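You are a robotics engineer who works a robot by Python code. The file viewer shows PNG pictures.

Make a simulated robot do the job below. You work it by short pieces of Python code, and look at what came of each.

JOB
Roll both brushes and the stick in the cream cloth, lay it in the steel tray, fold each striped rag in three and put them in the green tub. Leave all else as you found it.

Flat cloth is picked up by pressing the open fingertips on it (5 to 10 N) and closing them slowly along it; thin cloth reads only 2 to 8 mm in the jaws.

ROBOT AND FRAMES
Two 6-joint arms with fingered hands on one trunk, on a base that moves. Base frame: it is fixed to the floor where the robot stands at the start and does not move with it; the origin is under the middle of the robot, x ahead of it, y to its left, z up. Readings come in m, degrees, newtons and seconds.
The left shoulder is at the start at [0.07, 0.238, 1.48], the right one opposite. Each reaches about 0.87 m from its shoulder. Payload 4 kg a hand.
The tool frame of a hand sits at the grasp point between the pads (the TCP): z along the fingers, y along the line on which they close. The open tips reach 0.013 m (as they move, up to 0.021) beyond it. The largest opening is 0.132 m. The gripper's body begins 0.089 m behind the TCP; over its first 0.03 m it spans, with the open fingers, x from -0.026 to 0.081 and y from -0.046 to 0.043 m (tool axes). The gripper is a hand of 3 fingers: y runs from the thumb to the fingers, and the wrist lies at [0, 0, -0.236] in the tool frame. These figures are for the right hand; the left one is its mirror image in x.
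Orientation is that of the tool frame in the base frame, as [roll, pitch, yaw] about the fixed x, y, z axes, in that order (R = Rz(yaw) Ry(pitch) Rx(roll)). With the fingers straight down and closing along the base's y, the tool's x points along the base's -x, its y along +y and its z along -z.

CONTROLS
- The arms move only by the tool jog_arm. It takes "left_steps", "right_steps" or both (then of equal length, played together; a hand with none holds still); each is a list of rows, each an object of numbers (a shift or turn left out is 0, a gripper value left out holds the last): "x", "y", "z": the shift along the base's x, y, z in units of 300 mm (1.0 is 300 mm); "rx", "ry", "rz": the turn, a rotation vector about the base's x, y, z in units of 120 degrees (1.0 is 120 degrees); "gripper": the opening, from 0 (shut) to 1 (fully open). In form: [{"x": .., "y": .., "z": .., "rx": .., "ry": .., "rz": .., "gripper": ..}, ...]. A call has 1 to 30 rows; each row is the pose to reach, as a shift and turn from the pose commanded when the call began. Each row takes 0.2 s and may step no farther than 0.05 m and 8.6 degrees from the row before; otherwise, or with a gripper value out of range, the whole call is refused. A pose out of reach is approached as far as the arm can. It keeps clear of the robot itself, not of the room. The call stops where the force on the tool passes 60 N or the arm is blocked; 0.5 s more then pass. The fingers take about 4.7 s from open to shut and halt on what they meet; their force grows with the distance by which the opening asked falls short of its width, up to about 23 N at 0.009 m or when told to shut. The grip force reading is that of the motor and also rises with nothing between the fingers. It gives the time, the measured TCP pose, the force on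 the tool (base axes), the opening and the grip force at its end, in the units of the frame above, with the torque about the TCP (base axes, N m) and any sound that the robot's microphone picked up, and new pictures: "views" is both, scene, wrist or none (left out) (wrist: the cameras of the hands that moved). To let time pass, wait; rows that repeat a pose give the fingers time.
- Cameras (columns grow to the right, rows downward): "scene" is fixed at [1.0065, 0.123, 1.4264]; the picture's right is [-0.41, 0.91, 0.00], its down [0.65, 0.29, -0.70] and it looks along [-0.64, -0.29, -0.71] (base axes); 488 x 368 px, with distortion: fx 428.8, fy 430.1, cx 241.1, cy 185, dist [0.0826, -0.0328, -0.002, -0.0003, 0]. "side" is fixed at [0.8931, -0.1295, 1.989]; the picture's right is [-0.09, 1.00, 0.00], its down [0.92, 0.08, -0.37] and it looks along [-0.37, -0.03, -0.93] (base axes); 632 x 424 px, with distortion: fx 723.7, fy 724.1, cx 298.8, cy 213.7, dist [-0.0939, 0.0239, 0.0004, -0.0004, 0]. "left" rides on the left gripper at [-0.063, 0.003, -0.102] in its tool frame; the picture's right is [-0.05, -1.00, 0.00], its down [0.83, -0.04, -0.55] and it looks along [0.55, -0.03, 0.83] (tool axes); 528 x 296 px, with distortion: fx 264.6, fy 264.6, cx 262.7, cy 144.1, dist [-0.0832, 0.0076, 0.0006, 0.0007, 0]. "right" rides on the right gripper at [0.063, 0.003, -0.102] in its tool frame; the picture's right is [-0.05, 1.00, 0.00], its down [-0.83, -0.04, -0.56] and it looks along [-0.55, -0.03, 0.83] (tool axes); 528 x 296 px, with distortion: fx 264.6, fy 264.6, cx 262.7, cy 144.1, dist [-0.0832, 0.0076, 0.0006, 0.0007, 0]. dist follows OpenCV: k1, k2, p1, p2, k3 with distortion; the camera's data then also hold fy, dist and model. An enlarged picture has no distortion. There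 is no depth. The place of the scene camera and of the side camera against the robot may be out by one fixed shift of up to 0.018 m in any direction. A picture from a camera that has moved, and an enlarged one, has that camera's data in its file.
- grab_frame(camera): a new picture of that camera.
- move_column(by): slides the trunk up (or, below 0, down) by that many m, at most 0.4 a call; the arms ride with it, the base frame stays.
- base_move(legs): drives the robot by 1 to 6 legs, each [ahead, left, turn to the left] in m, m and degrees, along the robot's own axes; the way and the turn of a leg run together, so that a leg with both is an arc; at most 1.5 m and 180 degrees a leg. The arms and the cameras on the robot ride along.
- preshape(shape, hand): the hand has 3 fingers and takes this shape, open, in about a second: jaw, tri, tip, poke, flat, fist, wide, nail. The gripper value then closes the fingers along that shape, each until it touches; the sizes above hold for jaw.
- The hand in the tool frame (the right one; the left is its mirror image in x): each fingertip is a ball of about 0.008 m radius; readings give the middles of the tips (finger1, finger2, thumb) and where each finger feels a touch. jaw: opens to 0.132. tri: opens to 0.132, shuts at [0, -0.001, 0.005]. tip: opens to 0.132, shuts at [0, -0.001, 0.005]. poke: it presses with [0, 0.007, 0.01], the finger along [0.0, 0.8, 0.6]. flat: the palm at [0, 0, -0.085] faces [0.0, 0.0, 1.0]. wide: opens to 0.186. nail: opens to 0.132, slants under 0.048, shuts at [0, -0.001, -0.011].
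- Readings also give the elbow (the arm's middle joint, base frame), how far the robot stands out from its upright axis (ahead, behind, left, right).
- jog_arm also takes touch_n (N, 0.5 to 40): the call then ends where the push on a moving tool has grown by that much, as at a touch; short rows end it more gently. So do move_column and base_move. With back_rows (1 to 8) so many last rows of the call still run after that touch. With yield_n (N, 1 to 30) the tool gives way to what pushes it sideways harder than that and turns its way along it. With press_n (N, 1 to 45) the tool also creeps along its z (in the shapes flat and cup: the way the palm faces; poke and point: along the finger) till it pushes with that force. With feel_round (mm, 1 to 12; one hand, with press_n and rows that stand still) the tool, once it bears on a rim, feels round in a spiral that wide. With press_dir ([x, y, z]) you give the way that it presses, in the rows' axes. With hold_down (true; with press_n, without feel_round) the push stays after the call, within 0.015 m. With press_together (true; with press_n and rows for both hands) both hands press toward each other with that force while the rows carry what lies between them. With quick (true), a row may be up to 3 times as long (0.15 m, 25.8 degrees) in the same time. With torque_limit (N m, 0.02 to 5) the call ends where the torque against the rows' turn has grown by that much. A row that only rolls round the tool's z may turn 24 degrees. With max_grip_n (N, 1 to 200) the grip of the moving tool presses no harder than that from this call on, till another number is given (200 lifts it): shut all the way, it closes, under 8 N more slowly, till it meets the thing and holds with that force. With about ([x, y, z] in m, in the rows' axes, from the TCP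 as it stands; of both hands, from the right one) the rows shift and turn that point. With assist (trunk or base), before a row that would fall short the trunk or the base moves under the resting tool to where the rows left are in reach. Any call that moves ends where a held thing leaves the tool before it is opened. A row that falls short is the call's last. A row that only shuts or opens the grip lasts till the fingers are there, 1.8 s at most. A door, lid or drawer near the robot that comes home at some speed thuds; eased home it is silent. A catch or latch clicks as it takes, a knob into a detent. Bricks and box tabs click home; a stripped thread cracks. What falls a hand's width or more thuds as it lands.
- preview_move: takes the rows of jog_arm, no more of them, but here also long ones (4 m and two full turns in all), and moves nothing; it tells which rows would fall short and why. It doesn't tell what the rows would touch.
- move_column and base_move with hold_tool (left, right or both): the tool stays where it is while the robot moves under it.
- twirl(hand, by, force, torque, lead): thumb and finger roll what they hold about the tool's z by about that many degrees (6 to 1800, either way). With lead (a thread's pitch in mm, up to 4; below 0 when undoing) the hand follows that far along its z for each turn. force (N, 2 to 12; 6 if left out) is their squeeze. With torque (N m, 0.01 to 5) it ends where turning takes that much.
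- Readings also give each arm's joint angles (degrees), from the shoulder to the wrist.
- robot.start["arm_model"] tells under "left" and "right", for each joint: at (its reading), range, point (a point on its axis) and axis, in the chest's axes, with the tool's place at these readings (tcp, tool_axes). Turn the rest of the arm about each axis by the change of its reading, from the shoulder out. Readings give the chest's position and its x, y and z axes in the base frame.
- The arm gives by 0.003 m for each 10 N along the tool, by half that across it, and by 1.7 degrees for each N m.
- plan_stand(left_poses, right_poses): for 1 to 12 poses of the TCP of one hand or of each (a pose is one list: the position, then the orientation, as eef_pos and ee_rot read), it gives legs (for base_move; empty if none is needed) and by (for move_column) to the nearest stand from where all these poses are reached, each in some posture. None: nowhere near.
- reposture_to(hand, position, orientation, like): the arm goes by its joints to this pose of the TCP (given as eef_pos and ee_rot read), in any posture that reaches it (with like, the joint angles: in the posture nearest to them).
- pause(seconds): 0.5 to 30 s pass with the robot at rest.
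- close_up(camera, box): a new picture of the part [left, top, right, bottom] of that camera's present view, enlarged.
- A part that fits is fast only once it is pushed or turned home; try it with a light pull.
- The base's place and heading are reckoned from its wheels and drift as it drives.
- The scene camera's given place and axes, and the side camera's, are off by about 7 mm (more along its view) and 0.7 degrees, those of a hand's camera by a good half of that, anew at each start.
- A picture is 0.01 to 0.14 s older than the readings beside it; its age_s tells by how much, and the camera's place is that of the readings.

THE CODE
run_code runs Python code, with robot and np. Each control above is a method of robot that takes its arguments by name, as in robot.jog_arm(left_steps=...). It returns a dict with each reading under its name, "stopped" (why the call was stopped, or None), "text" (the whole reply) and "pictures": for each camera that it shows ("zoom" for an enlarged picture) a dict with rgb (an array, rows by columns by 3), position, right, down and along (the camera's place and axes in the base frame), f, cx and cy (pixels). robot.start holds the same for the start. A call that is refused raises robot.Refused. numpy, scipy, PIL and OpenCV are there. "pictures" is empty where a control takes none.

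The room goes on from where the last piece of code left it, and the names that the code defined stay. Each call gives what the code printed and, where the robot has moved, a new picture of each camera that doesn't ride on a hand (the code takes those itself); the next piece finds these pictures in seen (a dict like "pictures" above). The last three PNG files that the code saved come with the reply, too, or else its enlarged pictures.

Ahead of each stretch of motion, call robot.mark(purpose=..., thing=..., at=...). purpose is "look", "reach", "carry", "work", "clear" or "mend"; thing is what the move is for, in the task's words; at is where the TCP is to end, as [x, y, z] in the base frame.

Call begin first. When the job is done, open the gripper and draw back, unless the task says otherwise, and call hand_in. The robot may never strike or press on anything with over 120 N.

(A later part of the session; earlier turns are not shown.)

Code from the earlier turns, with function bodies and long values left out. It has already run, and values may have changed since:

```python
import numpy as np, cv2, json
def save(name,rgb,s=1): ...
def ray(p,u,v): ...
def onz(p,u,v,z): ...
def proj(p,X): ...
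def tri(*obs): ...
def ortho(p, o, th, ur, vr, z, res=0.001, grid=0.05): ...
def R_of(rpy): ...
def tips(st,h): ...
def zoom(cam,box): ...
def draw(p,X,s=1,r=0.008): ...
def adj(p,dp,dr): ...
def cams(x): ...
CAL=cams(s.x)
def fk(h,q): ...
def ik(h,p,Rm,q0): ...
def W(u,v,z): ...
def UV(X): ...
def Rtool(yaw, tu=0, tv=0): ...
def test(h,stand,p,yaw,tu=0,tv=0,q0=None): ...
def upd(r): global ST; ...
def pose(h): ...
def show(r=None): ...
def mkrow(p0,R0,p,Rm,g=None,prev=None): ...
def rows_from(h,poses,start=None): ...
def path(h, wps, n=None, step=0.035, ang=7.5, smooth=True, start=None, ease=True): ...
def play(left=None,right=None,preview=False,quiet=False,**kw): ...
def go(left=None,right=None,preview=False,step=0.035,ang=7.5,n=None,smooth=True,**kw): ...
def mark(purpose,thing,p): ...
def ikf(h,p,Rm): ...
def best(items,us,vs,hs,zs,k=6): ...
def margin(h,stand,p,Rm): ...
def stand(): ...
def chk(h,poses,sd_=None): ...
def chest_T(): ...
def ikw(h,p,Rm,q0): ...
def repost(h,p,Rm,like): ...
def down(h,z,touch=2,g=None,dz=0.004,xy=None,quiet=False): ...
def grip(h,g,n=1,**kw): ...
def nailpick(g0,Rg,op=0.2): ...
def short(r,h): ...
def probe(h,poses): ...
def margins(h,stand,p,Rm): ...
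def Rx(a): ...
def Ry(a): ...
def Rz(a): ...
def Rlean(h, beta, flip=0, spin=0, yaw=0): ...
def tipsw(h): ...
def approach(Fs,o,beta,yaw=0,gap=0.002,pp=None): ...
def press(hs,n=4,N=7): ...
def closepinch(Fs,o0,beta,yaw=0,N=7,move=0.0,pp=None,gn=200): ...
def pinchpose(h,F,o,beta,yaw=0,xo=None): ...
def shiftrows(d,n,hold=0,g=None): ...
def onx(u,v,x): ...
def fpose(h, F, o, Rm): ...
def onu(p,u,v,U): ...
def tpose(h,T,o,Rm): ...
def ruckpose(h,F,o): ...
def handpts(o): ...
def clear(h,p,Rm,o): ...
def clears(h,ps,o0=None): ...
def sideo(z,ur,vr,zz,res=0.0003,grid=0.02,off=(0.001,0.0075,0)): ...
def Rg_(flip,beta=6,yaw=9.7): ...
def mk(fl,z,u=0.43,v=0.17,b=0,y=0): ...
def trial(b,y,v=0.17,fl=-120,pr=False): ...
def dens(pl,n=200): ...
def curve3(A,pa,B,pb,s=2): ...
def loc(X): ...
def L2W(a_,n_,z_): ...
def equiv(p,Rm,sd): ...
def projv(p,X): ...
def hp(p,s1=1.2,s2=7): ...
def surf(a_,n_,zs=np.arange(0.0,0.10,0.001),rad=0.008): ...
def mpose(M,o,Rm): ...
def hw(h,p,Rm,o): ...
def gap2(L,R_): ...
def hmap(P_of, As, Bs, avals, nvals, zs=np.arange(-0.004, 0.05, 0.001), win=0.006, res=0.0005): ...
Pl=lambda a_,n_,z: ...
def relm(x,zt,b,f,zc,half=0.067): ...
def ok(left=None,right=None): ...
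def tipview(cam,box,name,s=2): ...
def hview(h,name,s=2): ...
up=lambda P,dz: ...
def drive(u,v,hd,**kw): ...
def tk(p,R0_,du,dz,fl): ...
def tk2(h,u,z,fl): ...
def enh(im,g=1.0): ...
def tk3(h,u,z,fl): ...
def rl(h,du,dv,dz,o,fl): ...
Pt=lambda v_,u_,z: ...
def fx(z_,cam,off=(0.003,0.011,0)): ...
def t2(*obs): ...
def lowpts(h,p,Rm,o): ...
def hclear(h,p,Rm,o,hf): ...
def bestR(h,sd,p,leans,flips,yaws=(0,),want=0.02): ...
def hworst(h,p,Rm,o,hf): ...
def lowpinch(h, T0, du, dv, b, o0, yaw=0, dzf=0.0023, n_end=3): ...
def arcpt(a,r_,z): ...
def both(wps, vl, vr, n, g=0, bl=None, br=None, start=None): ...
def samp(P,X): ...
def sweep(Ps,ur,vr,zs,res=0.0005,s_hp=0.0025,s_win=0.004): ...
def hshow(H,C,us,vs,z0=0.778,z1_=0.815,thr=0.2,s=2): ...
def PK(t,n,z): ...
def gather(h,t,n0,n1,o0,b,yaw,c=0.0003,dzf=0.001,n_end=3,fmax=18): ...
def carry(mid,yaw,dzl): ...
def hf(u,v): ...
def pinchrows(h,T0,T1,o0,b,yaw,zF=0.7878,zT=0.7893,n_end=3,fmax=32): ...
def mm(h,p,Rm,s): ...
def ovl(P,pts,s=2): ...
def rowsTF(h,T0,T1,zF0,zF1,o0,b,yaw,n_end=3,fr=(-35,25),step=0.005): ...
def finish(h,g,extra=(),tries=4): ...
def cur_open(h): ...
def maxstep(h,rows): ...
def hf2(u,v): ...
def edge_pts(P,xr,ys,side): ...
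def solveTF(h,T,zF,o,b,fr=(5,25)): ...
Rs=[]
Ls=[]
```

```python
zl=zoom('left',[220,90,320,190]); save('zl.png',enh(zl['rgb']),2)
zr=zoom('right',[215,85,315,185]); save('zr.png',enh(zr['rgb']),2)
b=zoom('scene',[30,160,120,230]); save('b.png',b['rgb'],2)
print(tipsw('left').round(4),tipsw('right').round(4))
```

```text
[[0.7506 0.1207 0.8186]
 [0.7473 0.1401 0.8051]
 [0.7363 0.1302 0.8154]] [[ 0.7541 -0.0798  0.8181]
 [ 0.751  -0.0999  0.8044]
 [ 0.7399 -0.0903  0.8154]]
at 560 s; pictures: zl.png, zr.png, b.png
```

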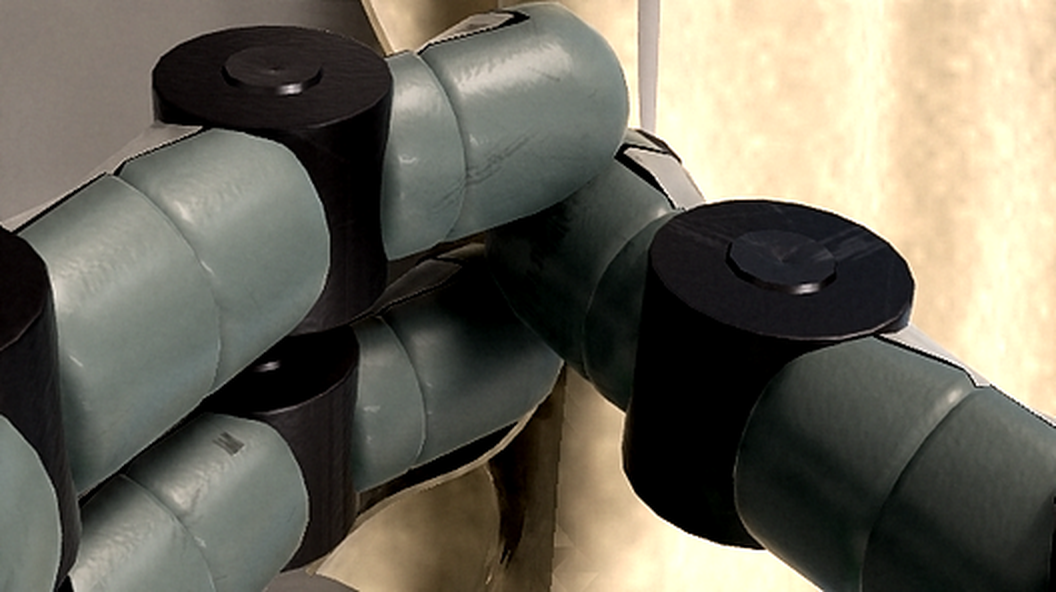

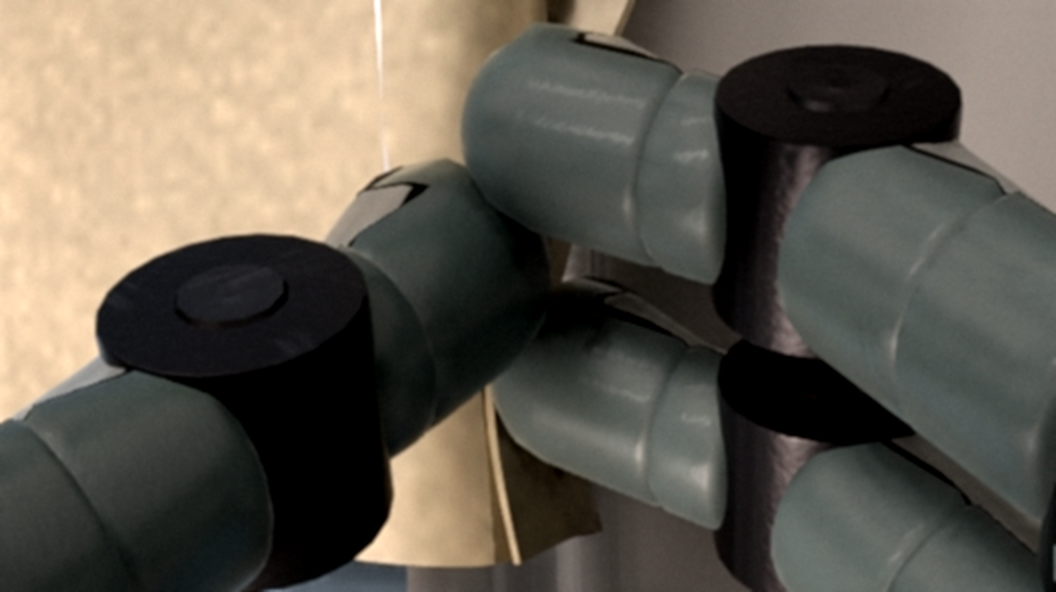

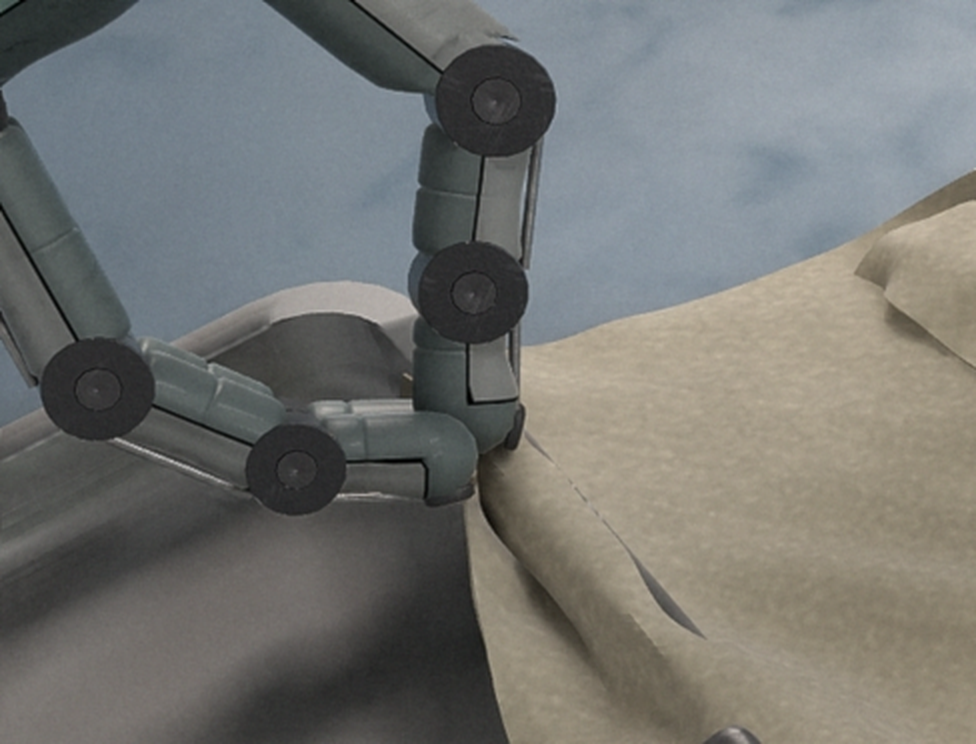

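```python
rows={}
for h in ('left','right'):
    p,Rm=pose(h)
    rows[h]=[(p+[0,0,0.0005],Rm,0),(p+[0,0,0.001],Rm,0),(p+[-0.001,0,0.003],Rm,0),(p+[-0.003,0,0.008],Rlean(h,36,9),0),(p+[-0.007,0,0.015],Rlean(h,37,7),0),(p+[-0.012,0,0.022],Rlean(h,38,5),0)]
mark('work','cream cloth (roll the tail over)',rows['left'][-1][0])
r=play(left=rows['left'],right=rows['right'])
cl3=hview('left','l.png'); cr3=hview('right','r.png')
b=zoom('scene',[20,150,220,301]); save('b.png',b['rgb'],2)
```

```text
left uvz [0.7355 0.133  0.8373] z [-0.07 -0.62 -0.79] y [ 1.   -0.   -0.09] open 0.0 gf 16.3 F [0.7 0.9 2.6] q [24.7, -0.4, 0.0, 79.2, 39.2, -105.0, 11.7]
right uvz [ 0.7345 -0.0913  0.8364] z [-0.07  0.62 -0.78] y [ 1.   -0.   -0.09] open 0.0 gf 15.8 F [-0.8 -1.3  1.3] q [24.1, 6.1, 0.0, 79.5, 45.4, -105.1, 11.2]
t 561.5 stopped stopped in row 6 (right hand): the held thing left the tool; the commanded pose is now the measured one chest [0.21  0.041 1.256] base [0.2089, -0.0491, -23.3]
  | left joints allow a turn about the tool's z of: [180.0, -160.0]
  | right joints allow a turn about the tool's z of: [160.0, -180.0]
  | stopped in row 6 (right hand): the held thing left the tool; the commanded pose is now the measured one
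at 561 s; pictures: scene, side, l.png, r.png, b.png
```

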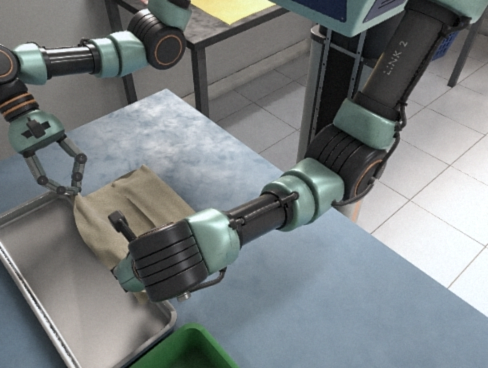

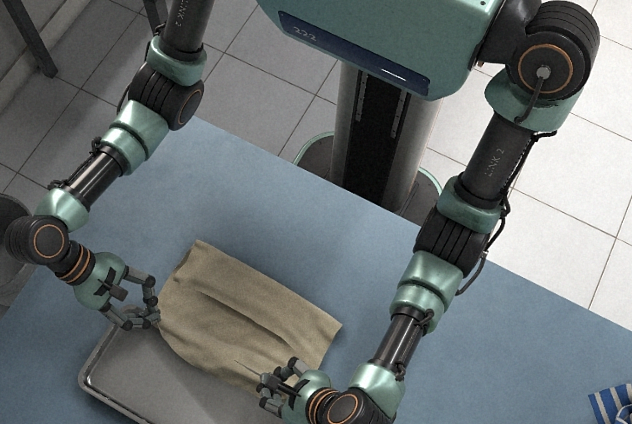

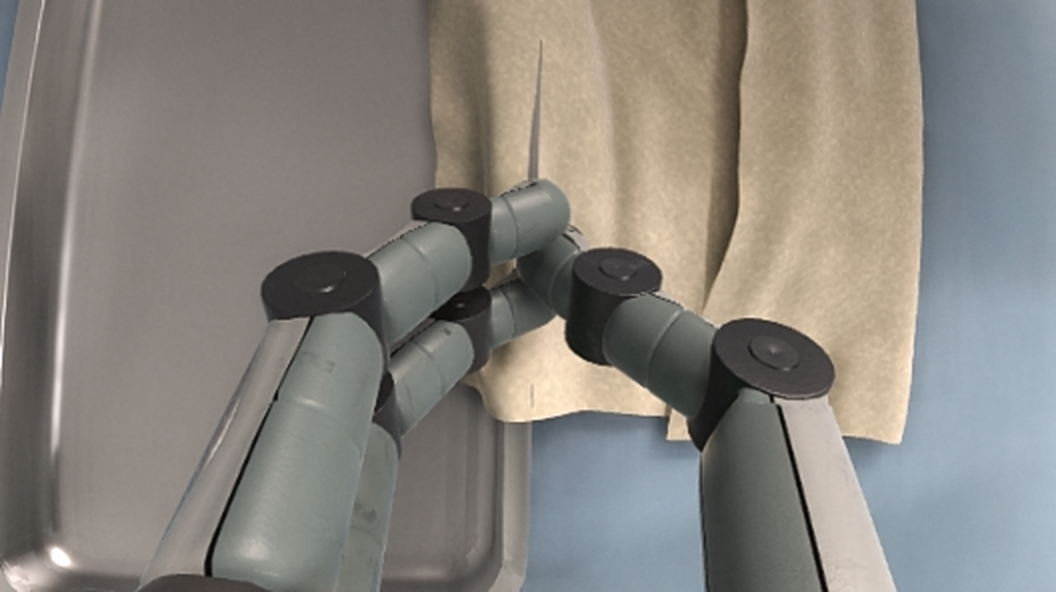

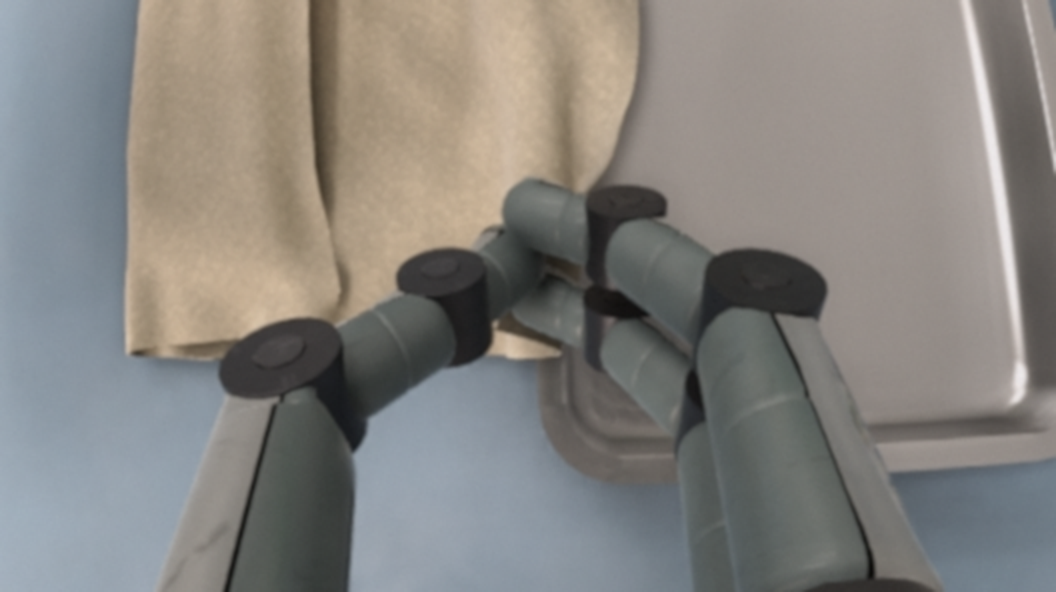

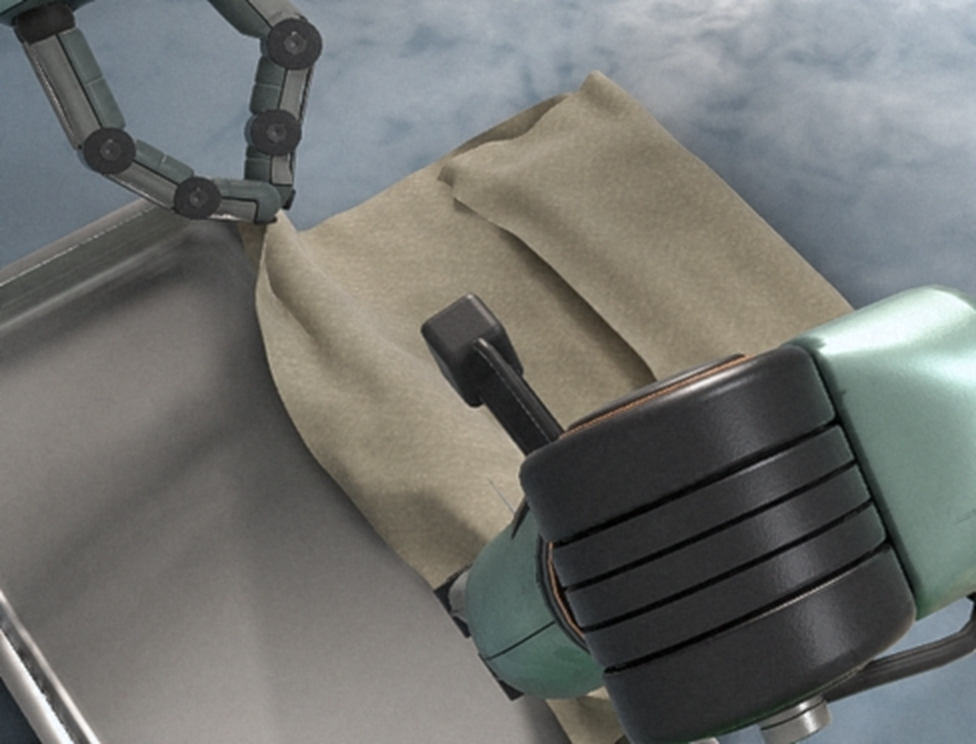

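```python
zl=zoom('left',[200,100,330,230]); save('zl.png',enh(zl['rgb']),2)
zr=zoom('right',[215,85,315,195]); save('zr.png',enh(zr['rgb']),2)
b=zoom('scene',[50,165,110,225]); save('b.png',b['rgb'],2)
print(tipsw('left').round(4),tipsw('right').round(4))
```

```text
[[0.7349 0.1213 0.8413]
 [0.7337 0.1397 0.8265]
 [0.7296 0.1317 0.8353]] [[ 0.7385 -0.0795  0.8413]
 [ 0.7365 -0.0977  0.8259]
 [ 0.7309 -0.0902  0.836 ]]
at 561 s; pictures: zl.png, zr.png, b.png
```

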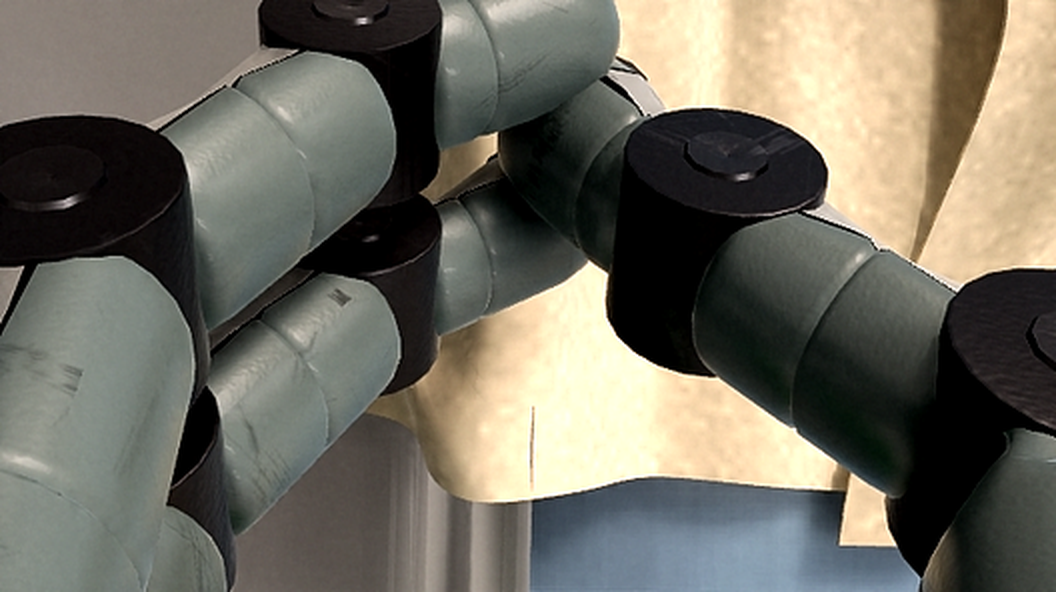

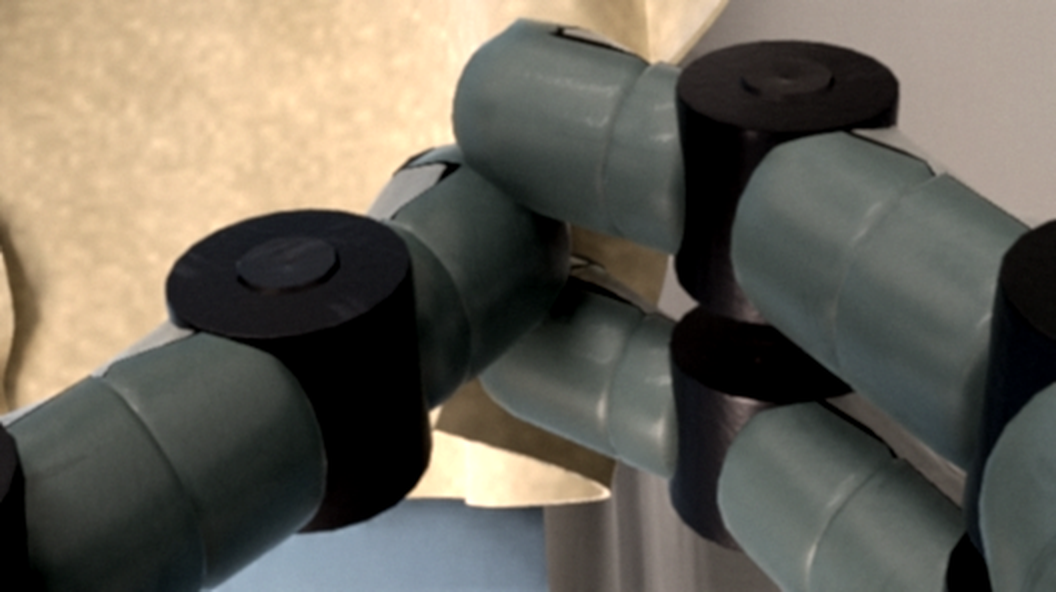

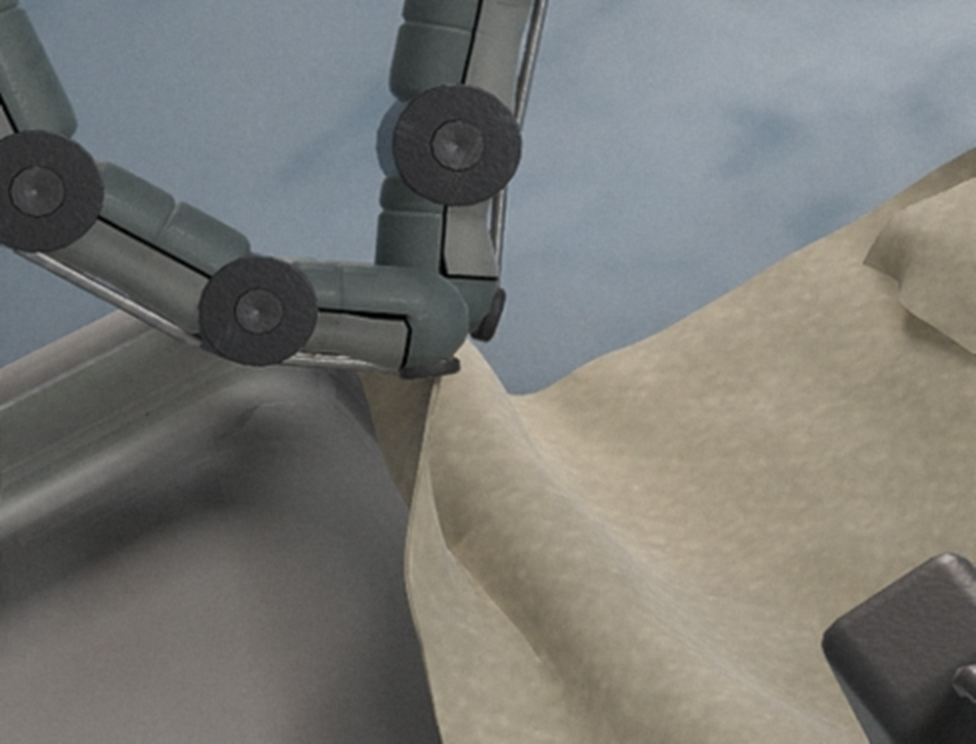

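```python
h='left'; o=0.042
Rm=Rlean(h,38,-8); p1=tpose(h,(0.7075,0.139,0.7935),o,Rm); print((p1-fpose(h,np.zeros(3),o,Rm)).round(4),hclear(h,p1,Rm,o,hf2))
p0,R0=pose(h)
Ls=path(h,[(p0+[0.001,0.003,0.003],Rlean(h,38,2),o/.132),(p1+[0,0,0.034],Rlean(h,38,-3),o/.132)],n=6)
Ls+=path(h,[(p1,Rm,o/.132)],n=5,start=Ls[-1][:2])
print([round(hclear(h,x[0],x[1],min(o,0.0056*(i+1)),hf2),4) for i,x in enumerate(Ls)],maxstep(h,Ls),chk(h,Ls)); assert ok(Ls)
mark('mend','cream cloth (left tail corner)',p1)
r=play(left=Ls)
cl4=hview('left','l.png'); zl=zoom('left',[200,100,330,230]); save('zl.png',enh(zl['rgb']),2)
print(tipsw('left').round(4))
```

```text
[0.7671 0.1478 0.7936] 0.0011148322674902067
[np.float64(0.0202), np.float64(0.0241), np.float64(0.0234), np.float64(0.0214), np.float64(0.0329), np.float64(0.0323), np.float64(0.0276), np.float64(0.0207), np.float64(0.0129), np.float64(0.0059), np.float64(0.0011)] (0.0085, 1.63) (0.043, 'wrist', 0)
left uvz [0.7373 0.1416 0.8012] z [ 0.11 -0.62 -0.78] y [ 0.99 -0.    0.14] open 0.0415 gf 0.0 F [1.2 0.6 4.9] q [16.1, 1.0, 0.0, 84.7, 39.2, -92.3, 1.1]
right uvz [ 0.735  -0.0914  0.8361] z [-0.07  0.62 -0.78] y [ 1.   -0.   -0.09] open 0.0 gf 15.7 F [-0.9 -1.5  1.1] q [24.2, 6.1, 0.0, 79.3, 45.4, -105.1, 11.2]
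t 564.1 stopped None chest [0.21  0.041 1.256] base [0.2089, -0.0491, -23.3]
  | left_touch: [-, [0.0159, 0.0292, 0.0156], -]
  | left joints allow a turn about the tool's z of: [170.0, -170.0]
[[0.766  0.1294 0.809 ]
 [0.768  0.1474 0.7949]
 [0.7088 0.1391 0.7939]]
at 564 s; pictures: scene, side, l.png, zl.png
```

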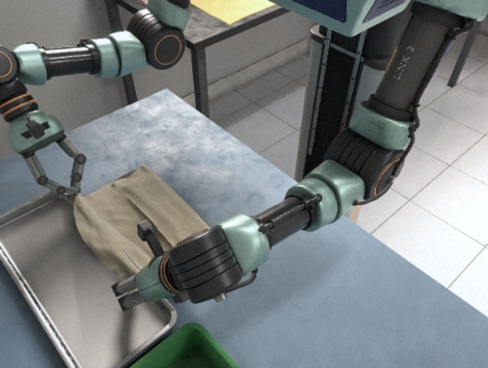

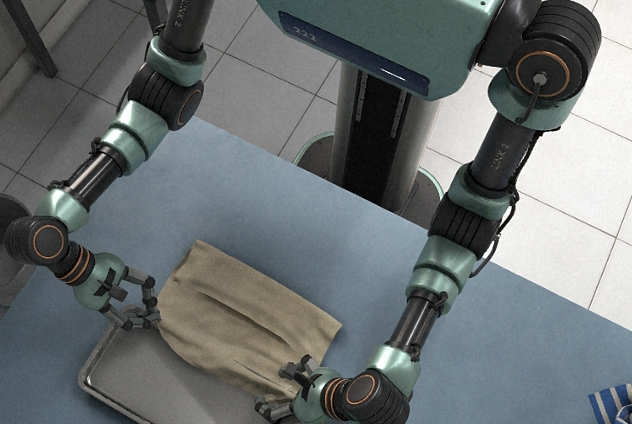

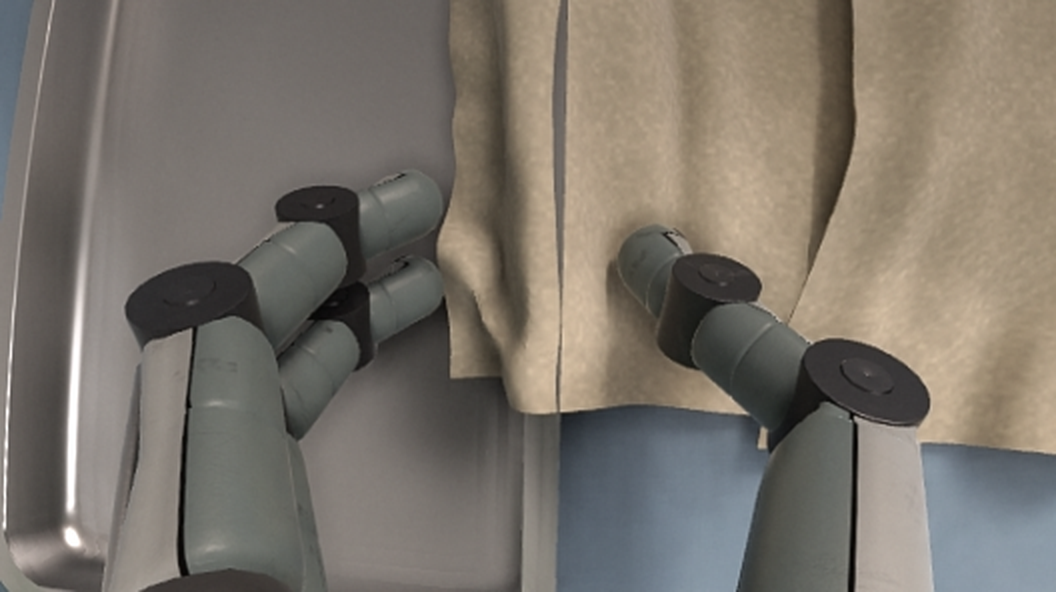

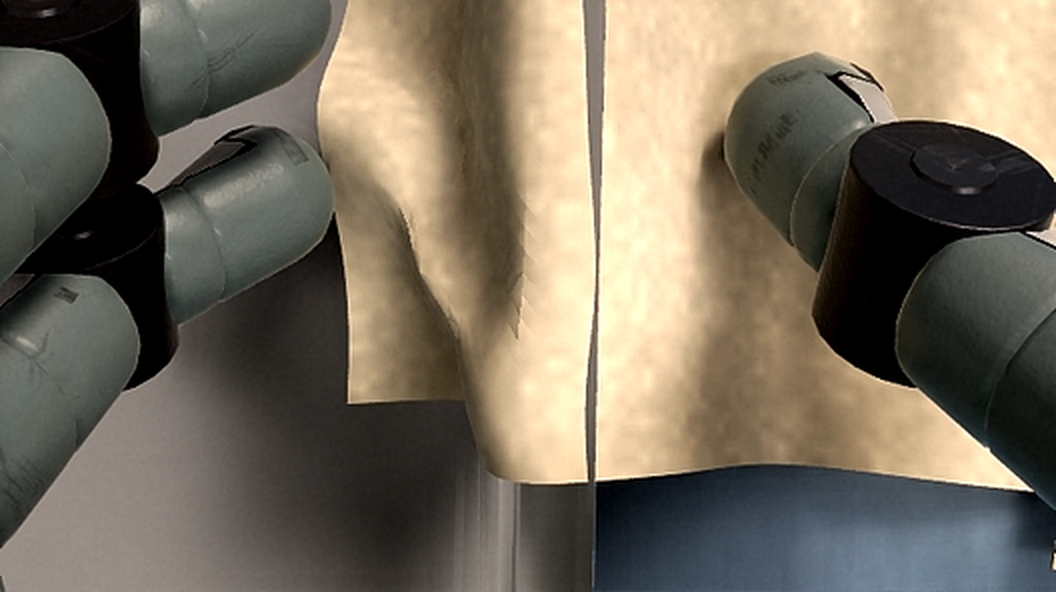

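```python
h='left'; Ls=[]
Fp=[(0.763,0.7952),(0.758,0.795),(0.7535,0.795),(0.750,0.7965),(0.7475,0.800),(0.7458,0.8045),(0.744,0.809),(0.7415,0.813),(0.739,0.8155),(0.7375,0.8165),(0.7375,0.817)]
Tp=[(0.7095,0.794),(0.7105,0.7945),(0.7115,0.796),(0.712,0.798),(0.7122,0.801),(0.7125,0.805),(0.7135,0.8095),(0.716,0.8135),(0.7195,0.816),(0.7225,0.8175),(0.7225,0.818)]
for (fu,fz),(tu,tz) in zip(Fp,Tp):
    best_=None
    for f in np.linspace(-19,0,39):
        Rm=Rlean(h,38,f)
        for o in np.arange(0,0.045,0.0005):
            p=tpose(h,(tu,0.139,tz),o,Rm); F=p-fpose(h,np.zeros(3),o,Rm); e=np.hypot(F[0]-fu,F[2]-fz)
            if best_ is None or e<best_[0]: best_=(e,f,o,p,Rm,F)
    e,f,o,p,Rm,F=best_; Ls.append((p,Rm,o/.132)); print(round(e,4),f,round(o,4),F.round(4),round(hclear(h,p,Rm,o,hf2),4))
Ls+= [(Ls[-1][0]+[0,0,0.001],Ls[-1][1],0),(Ls[-1][0]+[0,0,0.002],Ls[-1][1],0)]
print(maxstep(h,Ls),chk(h,Ls),ok(Ls))
```

```text
0.0001 -10.0 0.036 [0.7631 0.1478 0.7952] 0.0027
0.0002 -10.5 0.03 [0.7582 0.1478 0.795 ] 0.0025
0.0002 -10.0 0.024 [0.7533 0.1478 0.7951] 0.0026
0.0002 -10.0 0.02 [0.7499 0.1478 0.7964] 0.0039
0.0002 -11.5 0.0175 [0.7476 0.1478 0.7999] 0.0069
0.0003 -13.5 0.0155 [0.746  0.1478 0.8046] 0.0066
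0.0001 -14.5 0.0125 [0.7441 0.1478 0.809 ] 0.0049
0.0002 -17.5 0.007 [0.7413 0.1478 0.8129] 0.0008
0.0014 -19.0 0.0015 [0.7397 0.1478 0.8143] 0.0025
0.0039 -19.0 0.0 [0.7412 0.1478 0.8153] 0.0017
0.0039 -19.0 0.0 [0.7412 0.1478 0.8158] 0.0022
(0.0044, 3.0) (0.068, 'abd', 4) True
at 568 s; pictures: scene, side
```

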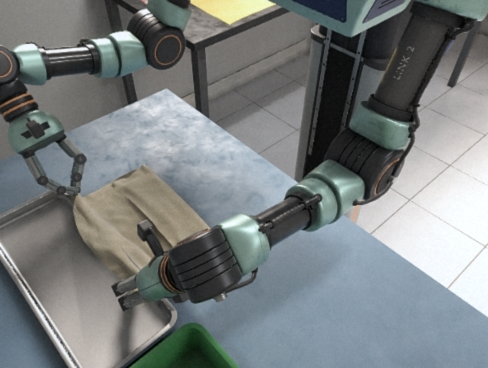

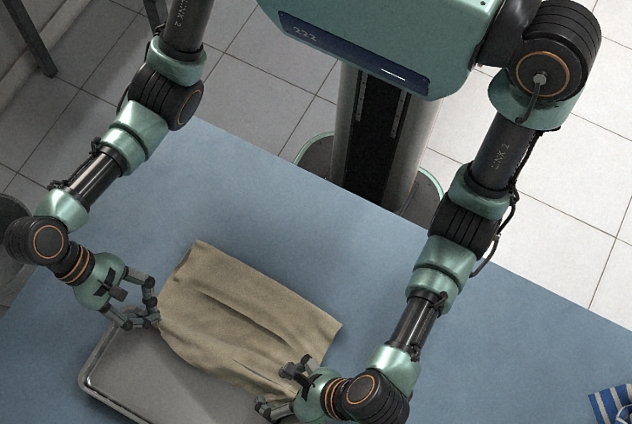

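```python
C4=adj(cl4,*CAL['left'])
for x,y in [(559,450),(559,550),(522,450),(522,550),(497,500),(565,150),(451,377),(440,250)]:
    print(x,y,[UV(onz(C4,x/2,y/2,z)).round(4)[:2] for z in (0.805,0.795,0.785)])
C3=adj(cl3,*CAL['left'])
print(curve3(C4,[(559,480),(559,540)],C3,[(531,425),(529,500),(527,580)]).round(4))
```

```text
559 450 [array([0.7265, 0.1813]), array([0.7268, 0.1835]), array([0.7272, 0.1857])]
559 550 [array([0.7256, 0.2027]), array([0.7259, 0.2067]), array([0.7262, 0.2107])]
522 450 [array([0.7344, 0.1818]), array([0.7355, 0.184 ]), array([0.7365, 0.1863])]
522 550 [array([0.7336, 0.2033]), array([0.7346, 0.2074]), array([0.7355, 0.2115])]
497 500 [array([0.7395, 0.193 ]), array([0.741 , 0.1961]), array([0.7424, 0.1993])]
565 150 [array([0.7274, 0.1152]), array([0.7278, 0.1117]), array([0.7283, 0.1081])]
451 377 [array([0.7509, 0.1669]), array([0.7533, 0.1678]), array([0.7558, 0.1688])]
440 250 [array([0.7549, 0.1386]), array([0.7577, 0.1371]), array([0.7605, 0.1356])]
[[0.7262 0.1877 0.805  0.    ]
 [0.7258 0.2012 0.8032 0.    ]]
at 568 s; pictures: none, as the robot has not moved
```

```python
def hf2(u,v):
    u=np.asarray(u); v=np.asarray(v)
    tray=(u>0.727)&(u<0.887)&(v>-0.150)&(v<0.232)
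    d=np.minimum(np.minimum(u-0.7355,0.875-u),np.minimum(v+0.137,0.219-v))
    tub=(u>0.725)&(u<1.0)&(v>0.255)&(v<0.66)
    return np.where(tub,0.85,np.where(tray,np.clip(0.805-d*22/7,0.783,0.805),0.780))
h='left'; Ls=[]
spec=[((0.7105,0.794),-9,0.036),((0.7125,0.794),-10,0.030),((0.7145,0.7945),-11,0.0245),((0.716,0.7955),-12,0.019),((0.717,0.798),-13,0.0145),((0.7178,0.8015),-14,0.011),((0.718,0.805),-15,0.011),((0.719,0.809),-16,0.007),((0.7205,0.8125),-17,0.003),((0.7225,0.8155),-18,0.0),((0.723,0.8175),-18,0),((0.723,0.8185),-18,0),((0.723,0.820),-18,0)]
for (tu,tz),f,o in spec:
    Rm=Rlean(h,38,f); p=tpose(h,(tu,0.139,tz),o,Rm); F=p-fpose(h,np.zeros(3),o,Rm); Ls.append((p,Rm,o/.132)); print(F.round(4),round(hclear(h,p,Rm,o,hf2),4))
print(maxstep(h,Ls),chk(h,Ls)); assert ok(Ls)
mark('reach','cream cloth (left tail corner)',Ls[-1][0])
r=play(left=Ls)
cl5=hview('left','l.png'); zl=zoom('left',[200,100,330,230]); save('zl.png',enh(zl['rgb']),2)
print(tipsw('left').round(4))
```

```text
[0.7641 0.1478 0.7942] 0.0017
[0.7602 0.1478 0.7941] 0.0016
[0.7568 0.1478 0.7944] 0.0019
[0.7529 0.1478 0.795 ] 0.0025
[0.7495 0.1478 0.7971] 0.0046
[0.7469 0.1478 0.8003] 0.0036
[0.7472 0.1478 0.8043] 0.0083
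[0.7443 0.1478 0.8078] 0.0028
[0.742  0.1478 0.8105] -0.0013
[0.7412 0.1478 0.813 ] 0.0012
[0.7417 0.1478 0.815 ] 0.0032
[0.7417 0.1478 0.816 ] 0.0042
[0.7417 0.1478 0.8175] 0.0057
(0.0038, 1.0) (0.068, 'abd', 4)
left uvz [0.7307 0.141  0.8225] z [ 0.24 -0.61 -0.75] y [0.95 0.   0.3 ] open 0.0037 gf 0.0 F [1.3 0.7 2.6] q [9.7, 0.9, 0.0, 95.9, 38.9, -88.3, -1.2]
right uvz [ 0.7353 -0.0914  0.8359] z [-0.07  0.62 -0.78] y [ 1.   -0.   -0.09] open 0.0 gf 15.6 F [-1.  -1.3  1.1] q [24.2, 6.1, 0.0, 79.2, 45.4, -105.1, 11.1]
t 572.0 stopped stopped in row 12 (left hand): the held thing left the tool; the commanded pose is now the measured one chest [0.21  0.041 1.256] base [0.2089, -0.0491, -23.3]
  | left joints allow a turn about the tool's z of: [170.0, -170.0]
  | stopped in row 12 (left hand): the held thing left the tool; the commanded pose is now the measured one
[[0.7339 0.129  0.8282]
 [0.7405 0.149  0.8151]
 [0.7267 0.1398 0.8209]]
at 572 s; pictures: scene, side, l.png, zl.png
```

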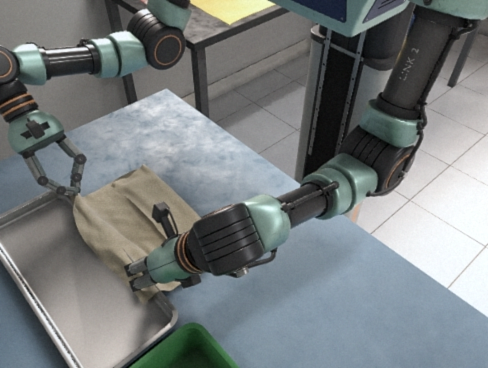

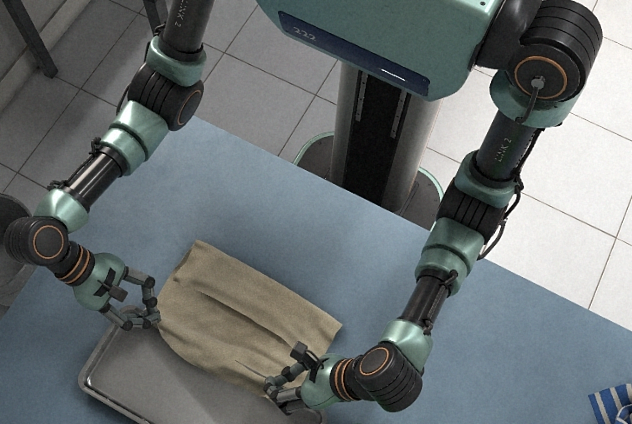

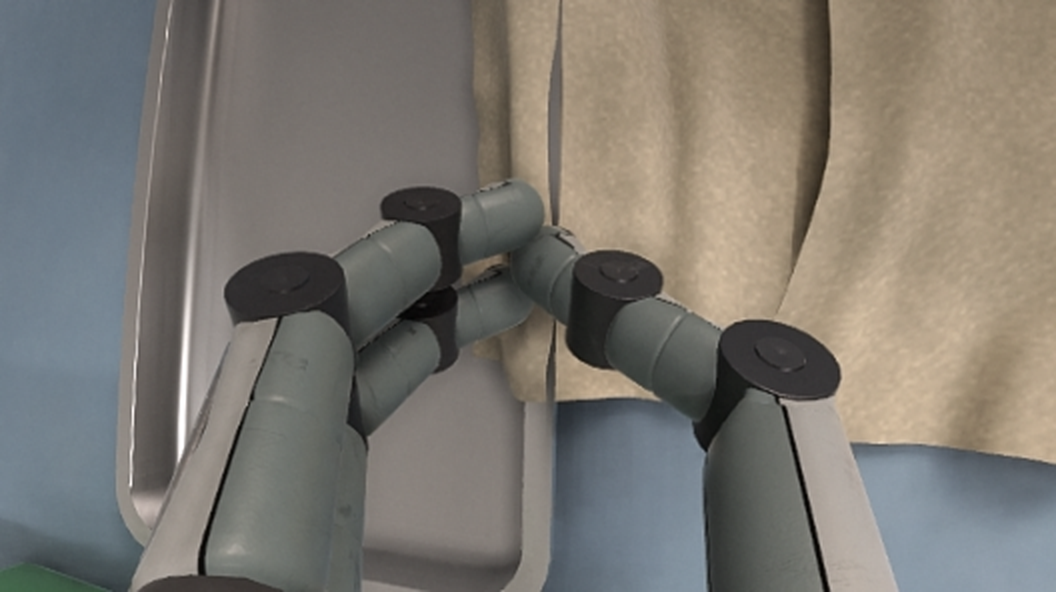

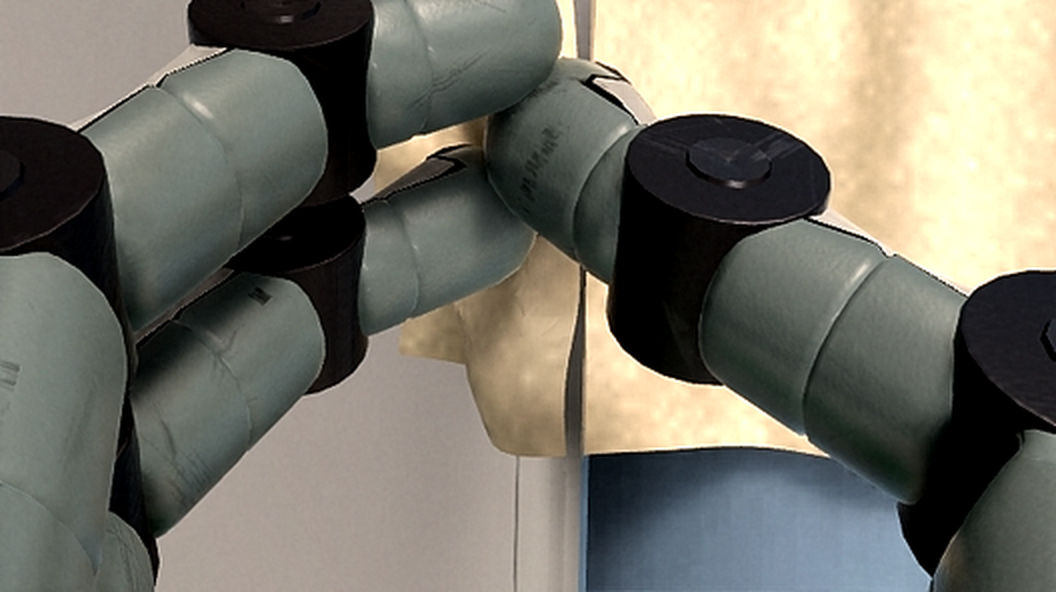

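```python
Rs=path('right',[((0.727,-0.090,0.858),Rlean('right',38,3),0),((0.712,-0.088,0.880),Rlean('right',38,0),0)],n=8)
Ls=path('left',[((0.742,0.138,0.842),Rlean('left',37,-5),0.03/.132),((0.772,0.125,0.842),Rlean('left',36,10),0.03/.132)],n=8)
print(maxstep('left',Ls),maxstep('right',Rs),[round(hclear('left',x[0],x[1],0.03,hf2),3) for x in Ls]); assert ok(Ls,Rs)
mark('work','cream cloth (lift the tail off the rim)',Rs[-1][0])
r=play(left=Ls,right=Rs)
cl5=hview('left','l.png'); cr5=hview('right','r.png')
b=zoom('scene',[20,150,220,301]); save('b.png',b['rgb'],2)
```

```text
(0.0086, 3.94) (0.0072, 0.81) [np.float64(0.026), np.float64(0.033), np.float64(0.037), np.float64(0.024), np.float64(0.023), np.float64(0.026), np.float64(0.029), np.float64(0.035)]
left uvz [0.7724 0.1258 0.8413] z [-0.14 -0.59 -0.8 ] y [ 0.98  0.   -0.17] open 0.0288 gf 0.0 F [0.5 0.9 2.4] q [35.5, -2.0, 0.0, 63.3, 35.7, -104.6, 11.8]
right uvz [ 0.7121 -0.0878  0.8799] z [ 0.    0.62 -0.79] y [ 1. -0.  0.] open 0.0 gf 2.6 F [-1.  -1.4  0.9] q [18.8, 7.0, 0.0, 95.6, 47.6, -108.2, 16.0]
t 574.7 stopped None chest [0.211 0.041 1.256] base [0.2089, -0.0491, -23.3]
  | left joints allow a turn about the tool's z of: [180.0, -160.0]
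  | right joints allow a turn about the tool's z of: [150.0, -180.0]
at 575 s; pictures: scene, side, l.png, r.png, b.png
```

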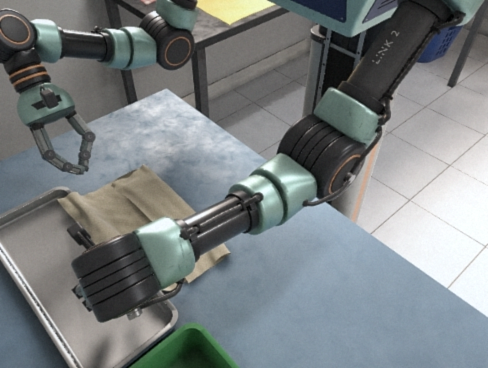

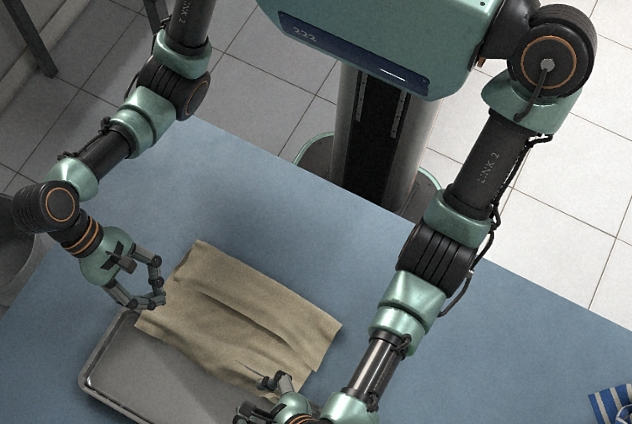

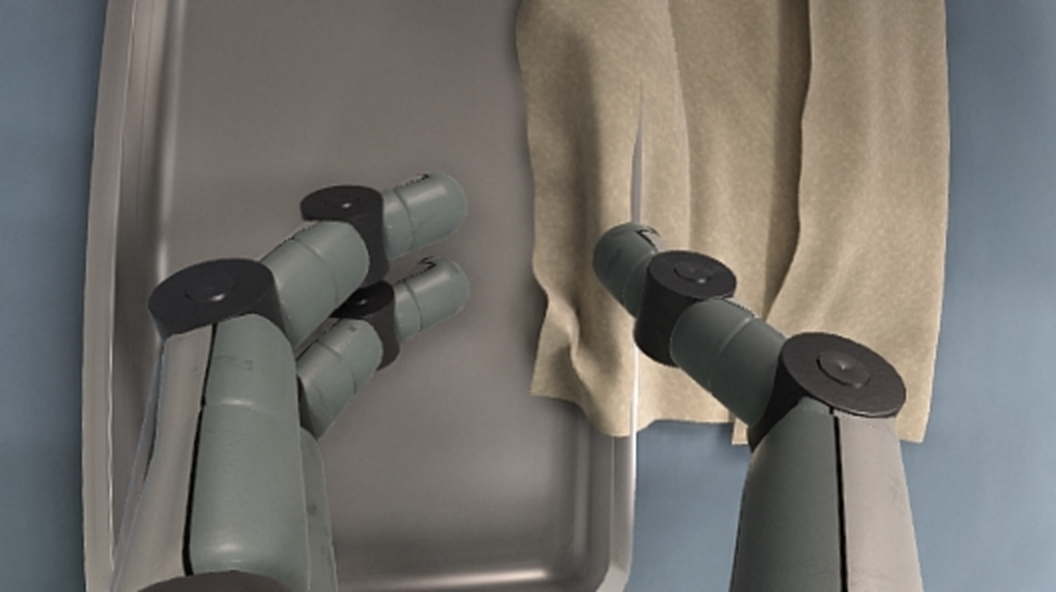

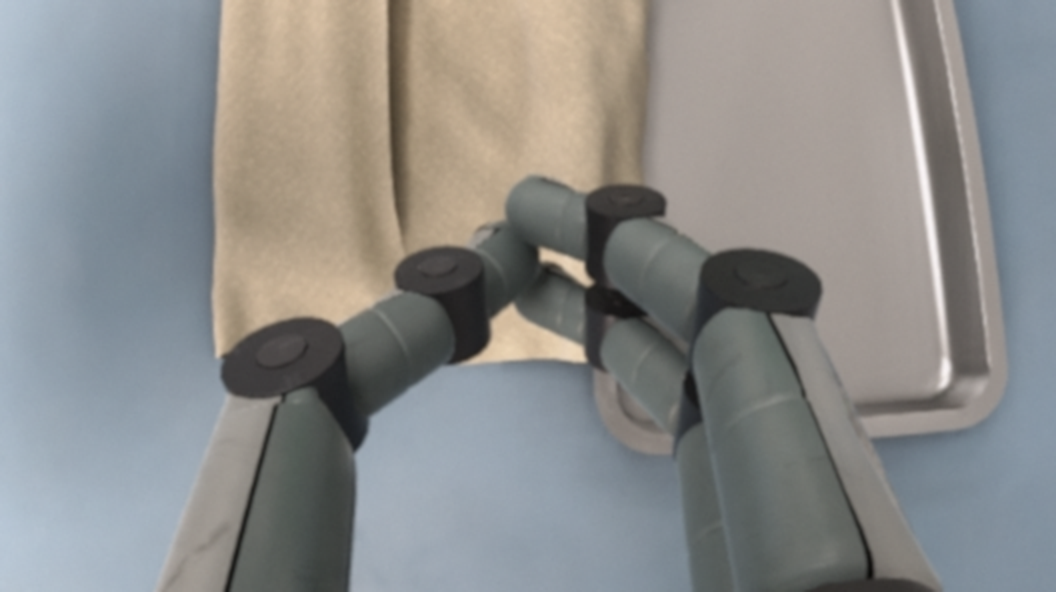

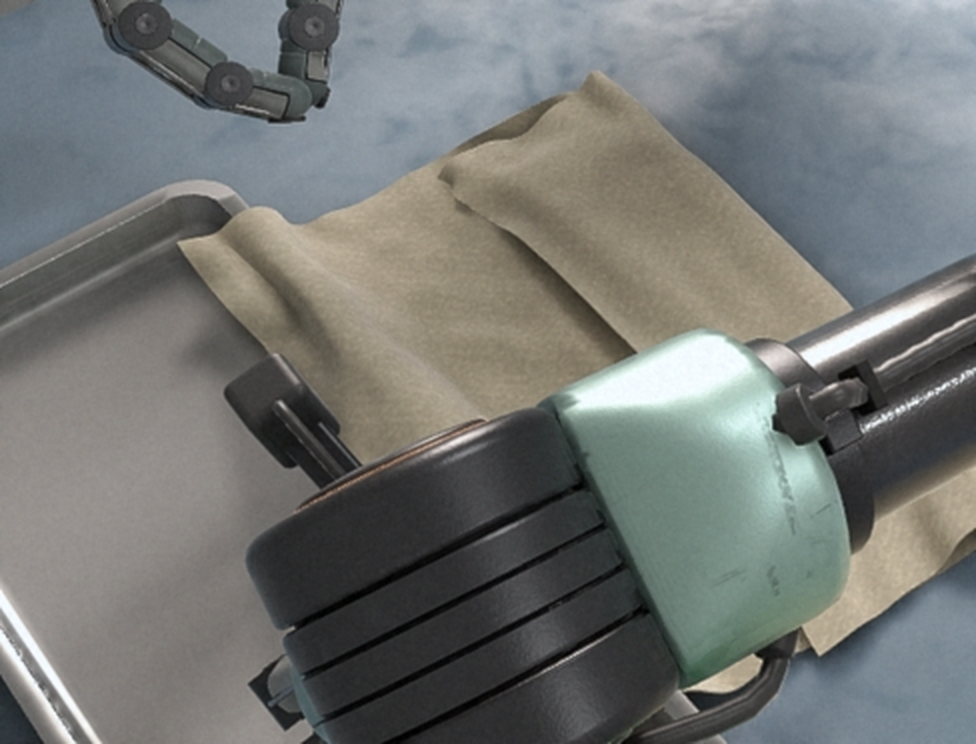

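```python
b=zoom('scene',[45,170,135,240]); save('b.png',b['rgb'],2)
a=zoom('side',[115,285,235,385]); save('a.png',a['rgb'],2)
zr=zoom('right',[260,20,400,210]); save('zr.png',enh(zr['rgb']),2)
```

```text
at 575 s; pictures: b.png, a.png, zr.png
```

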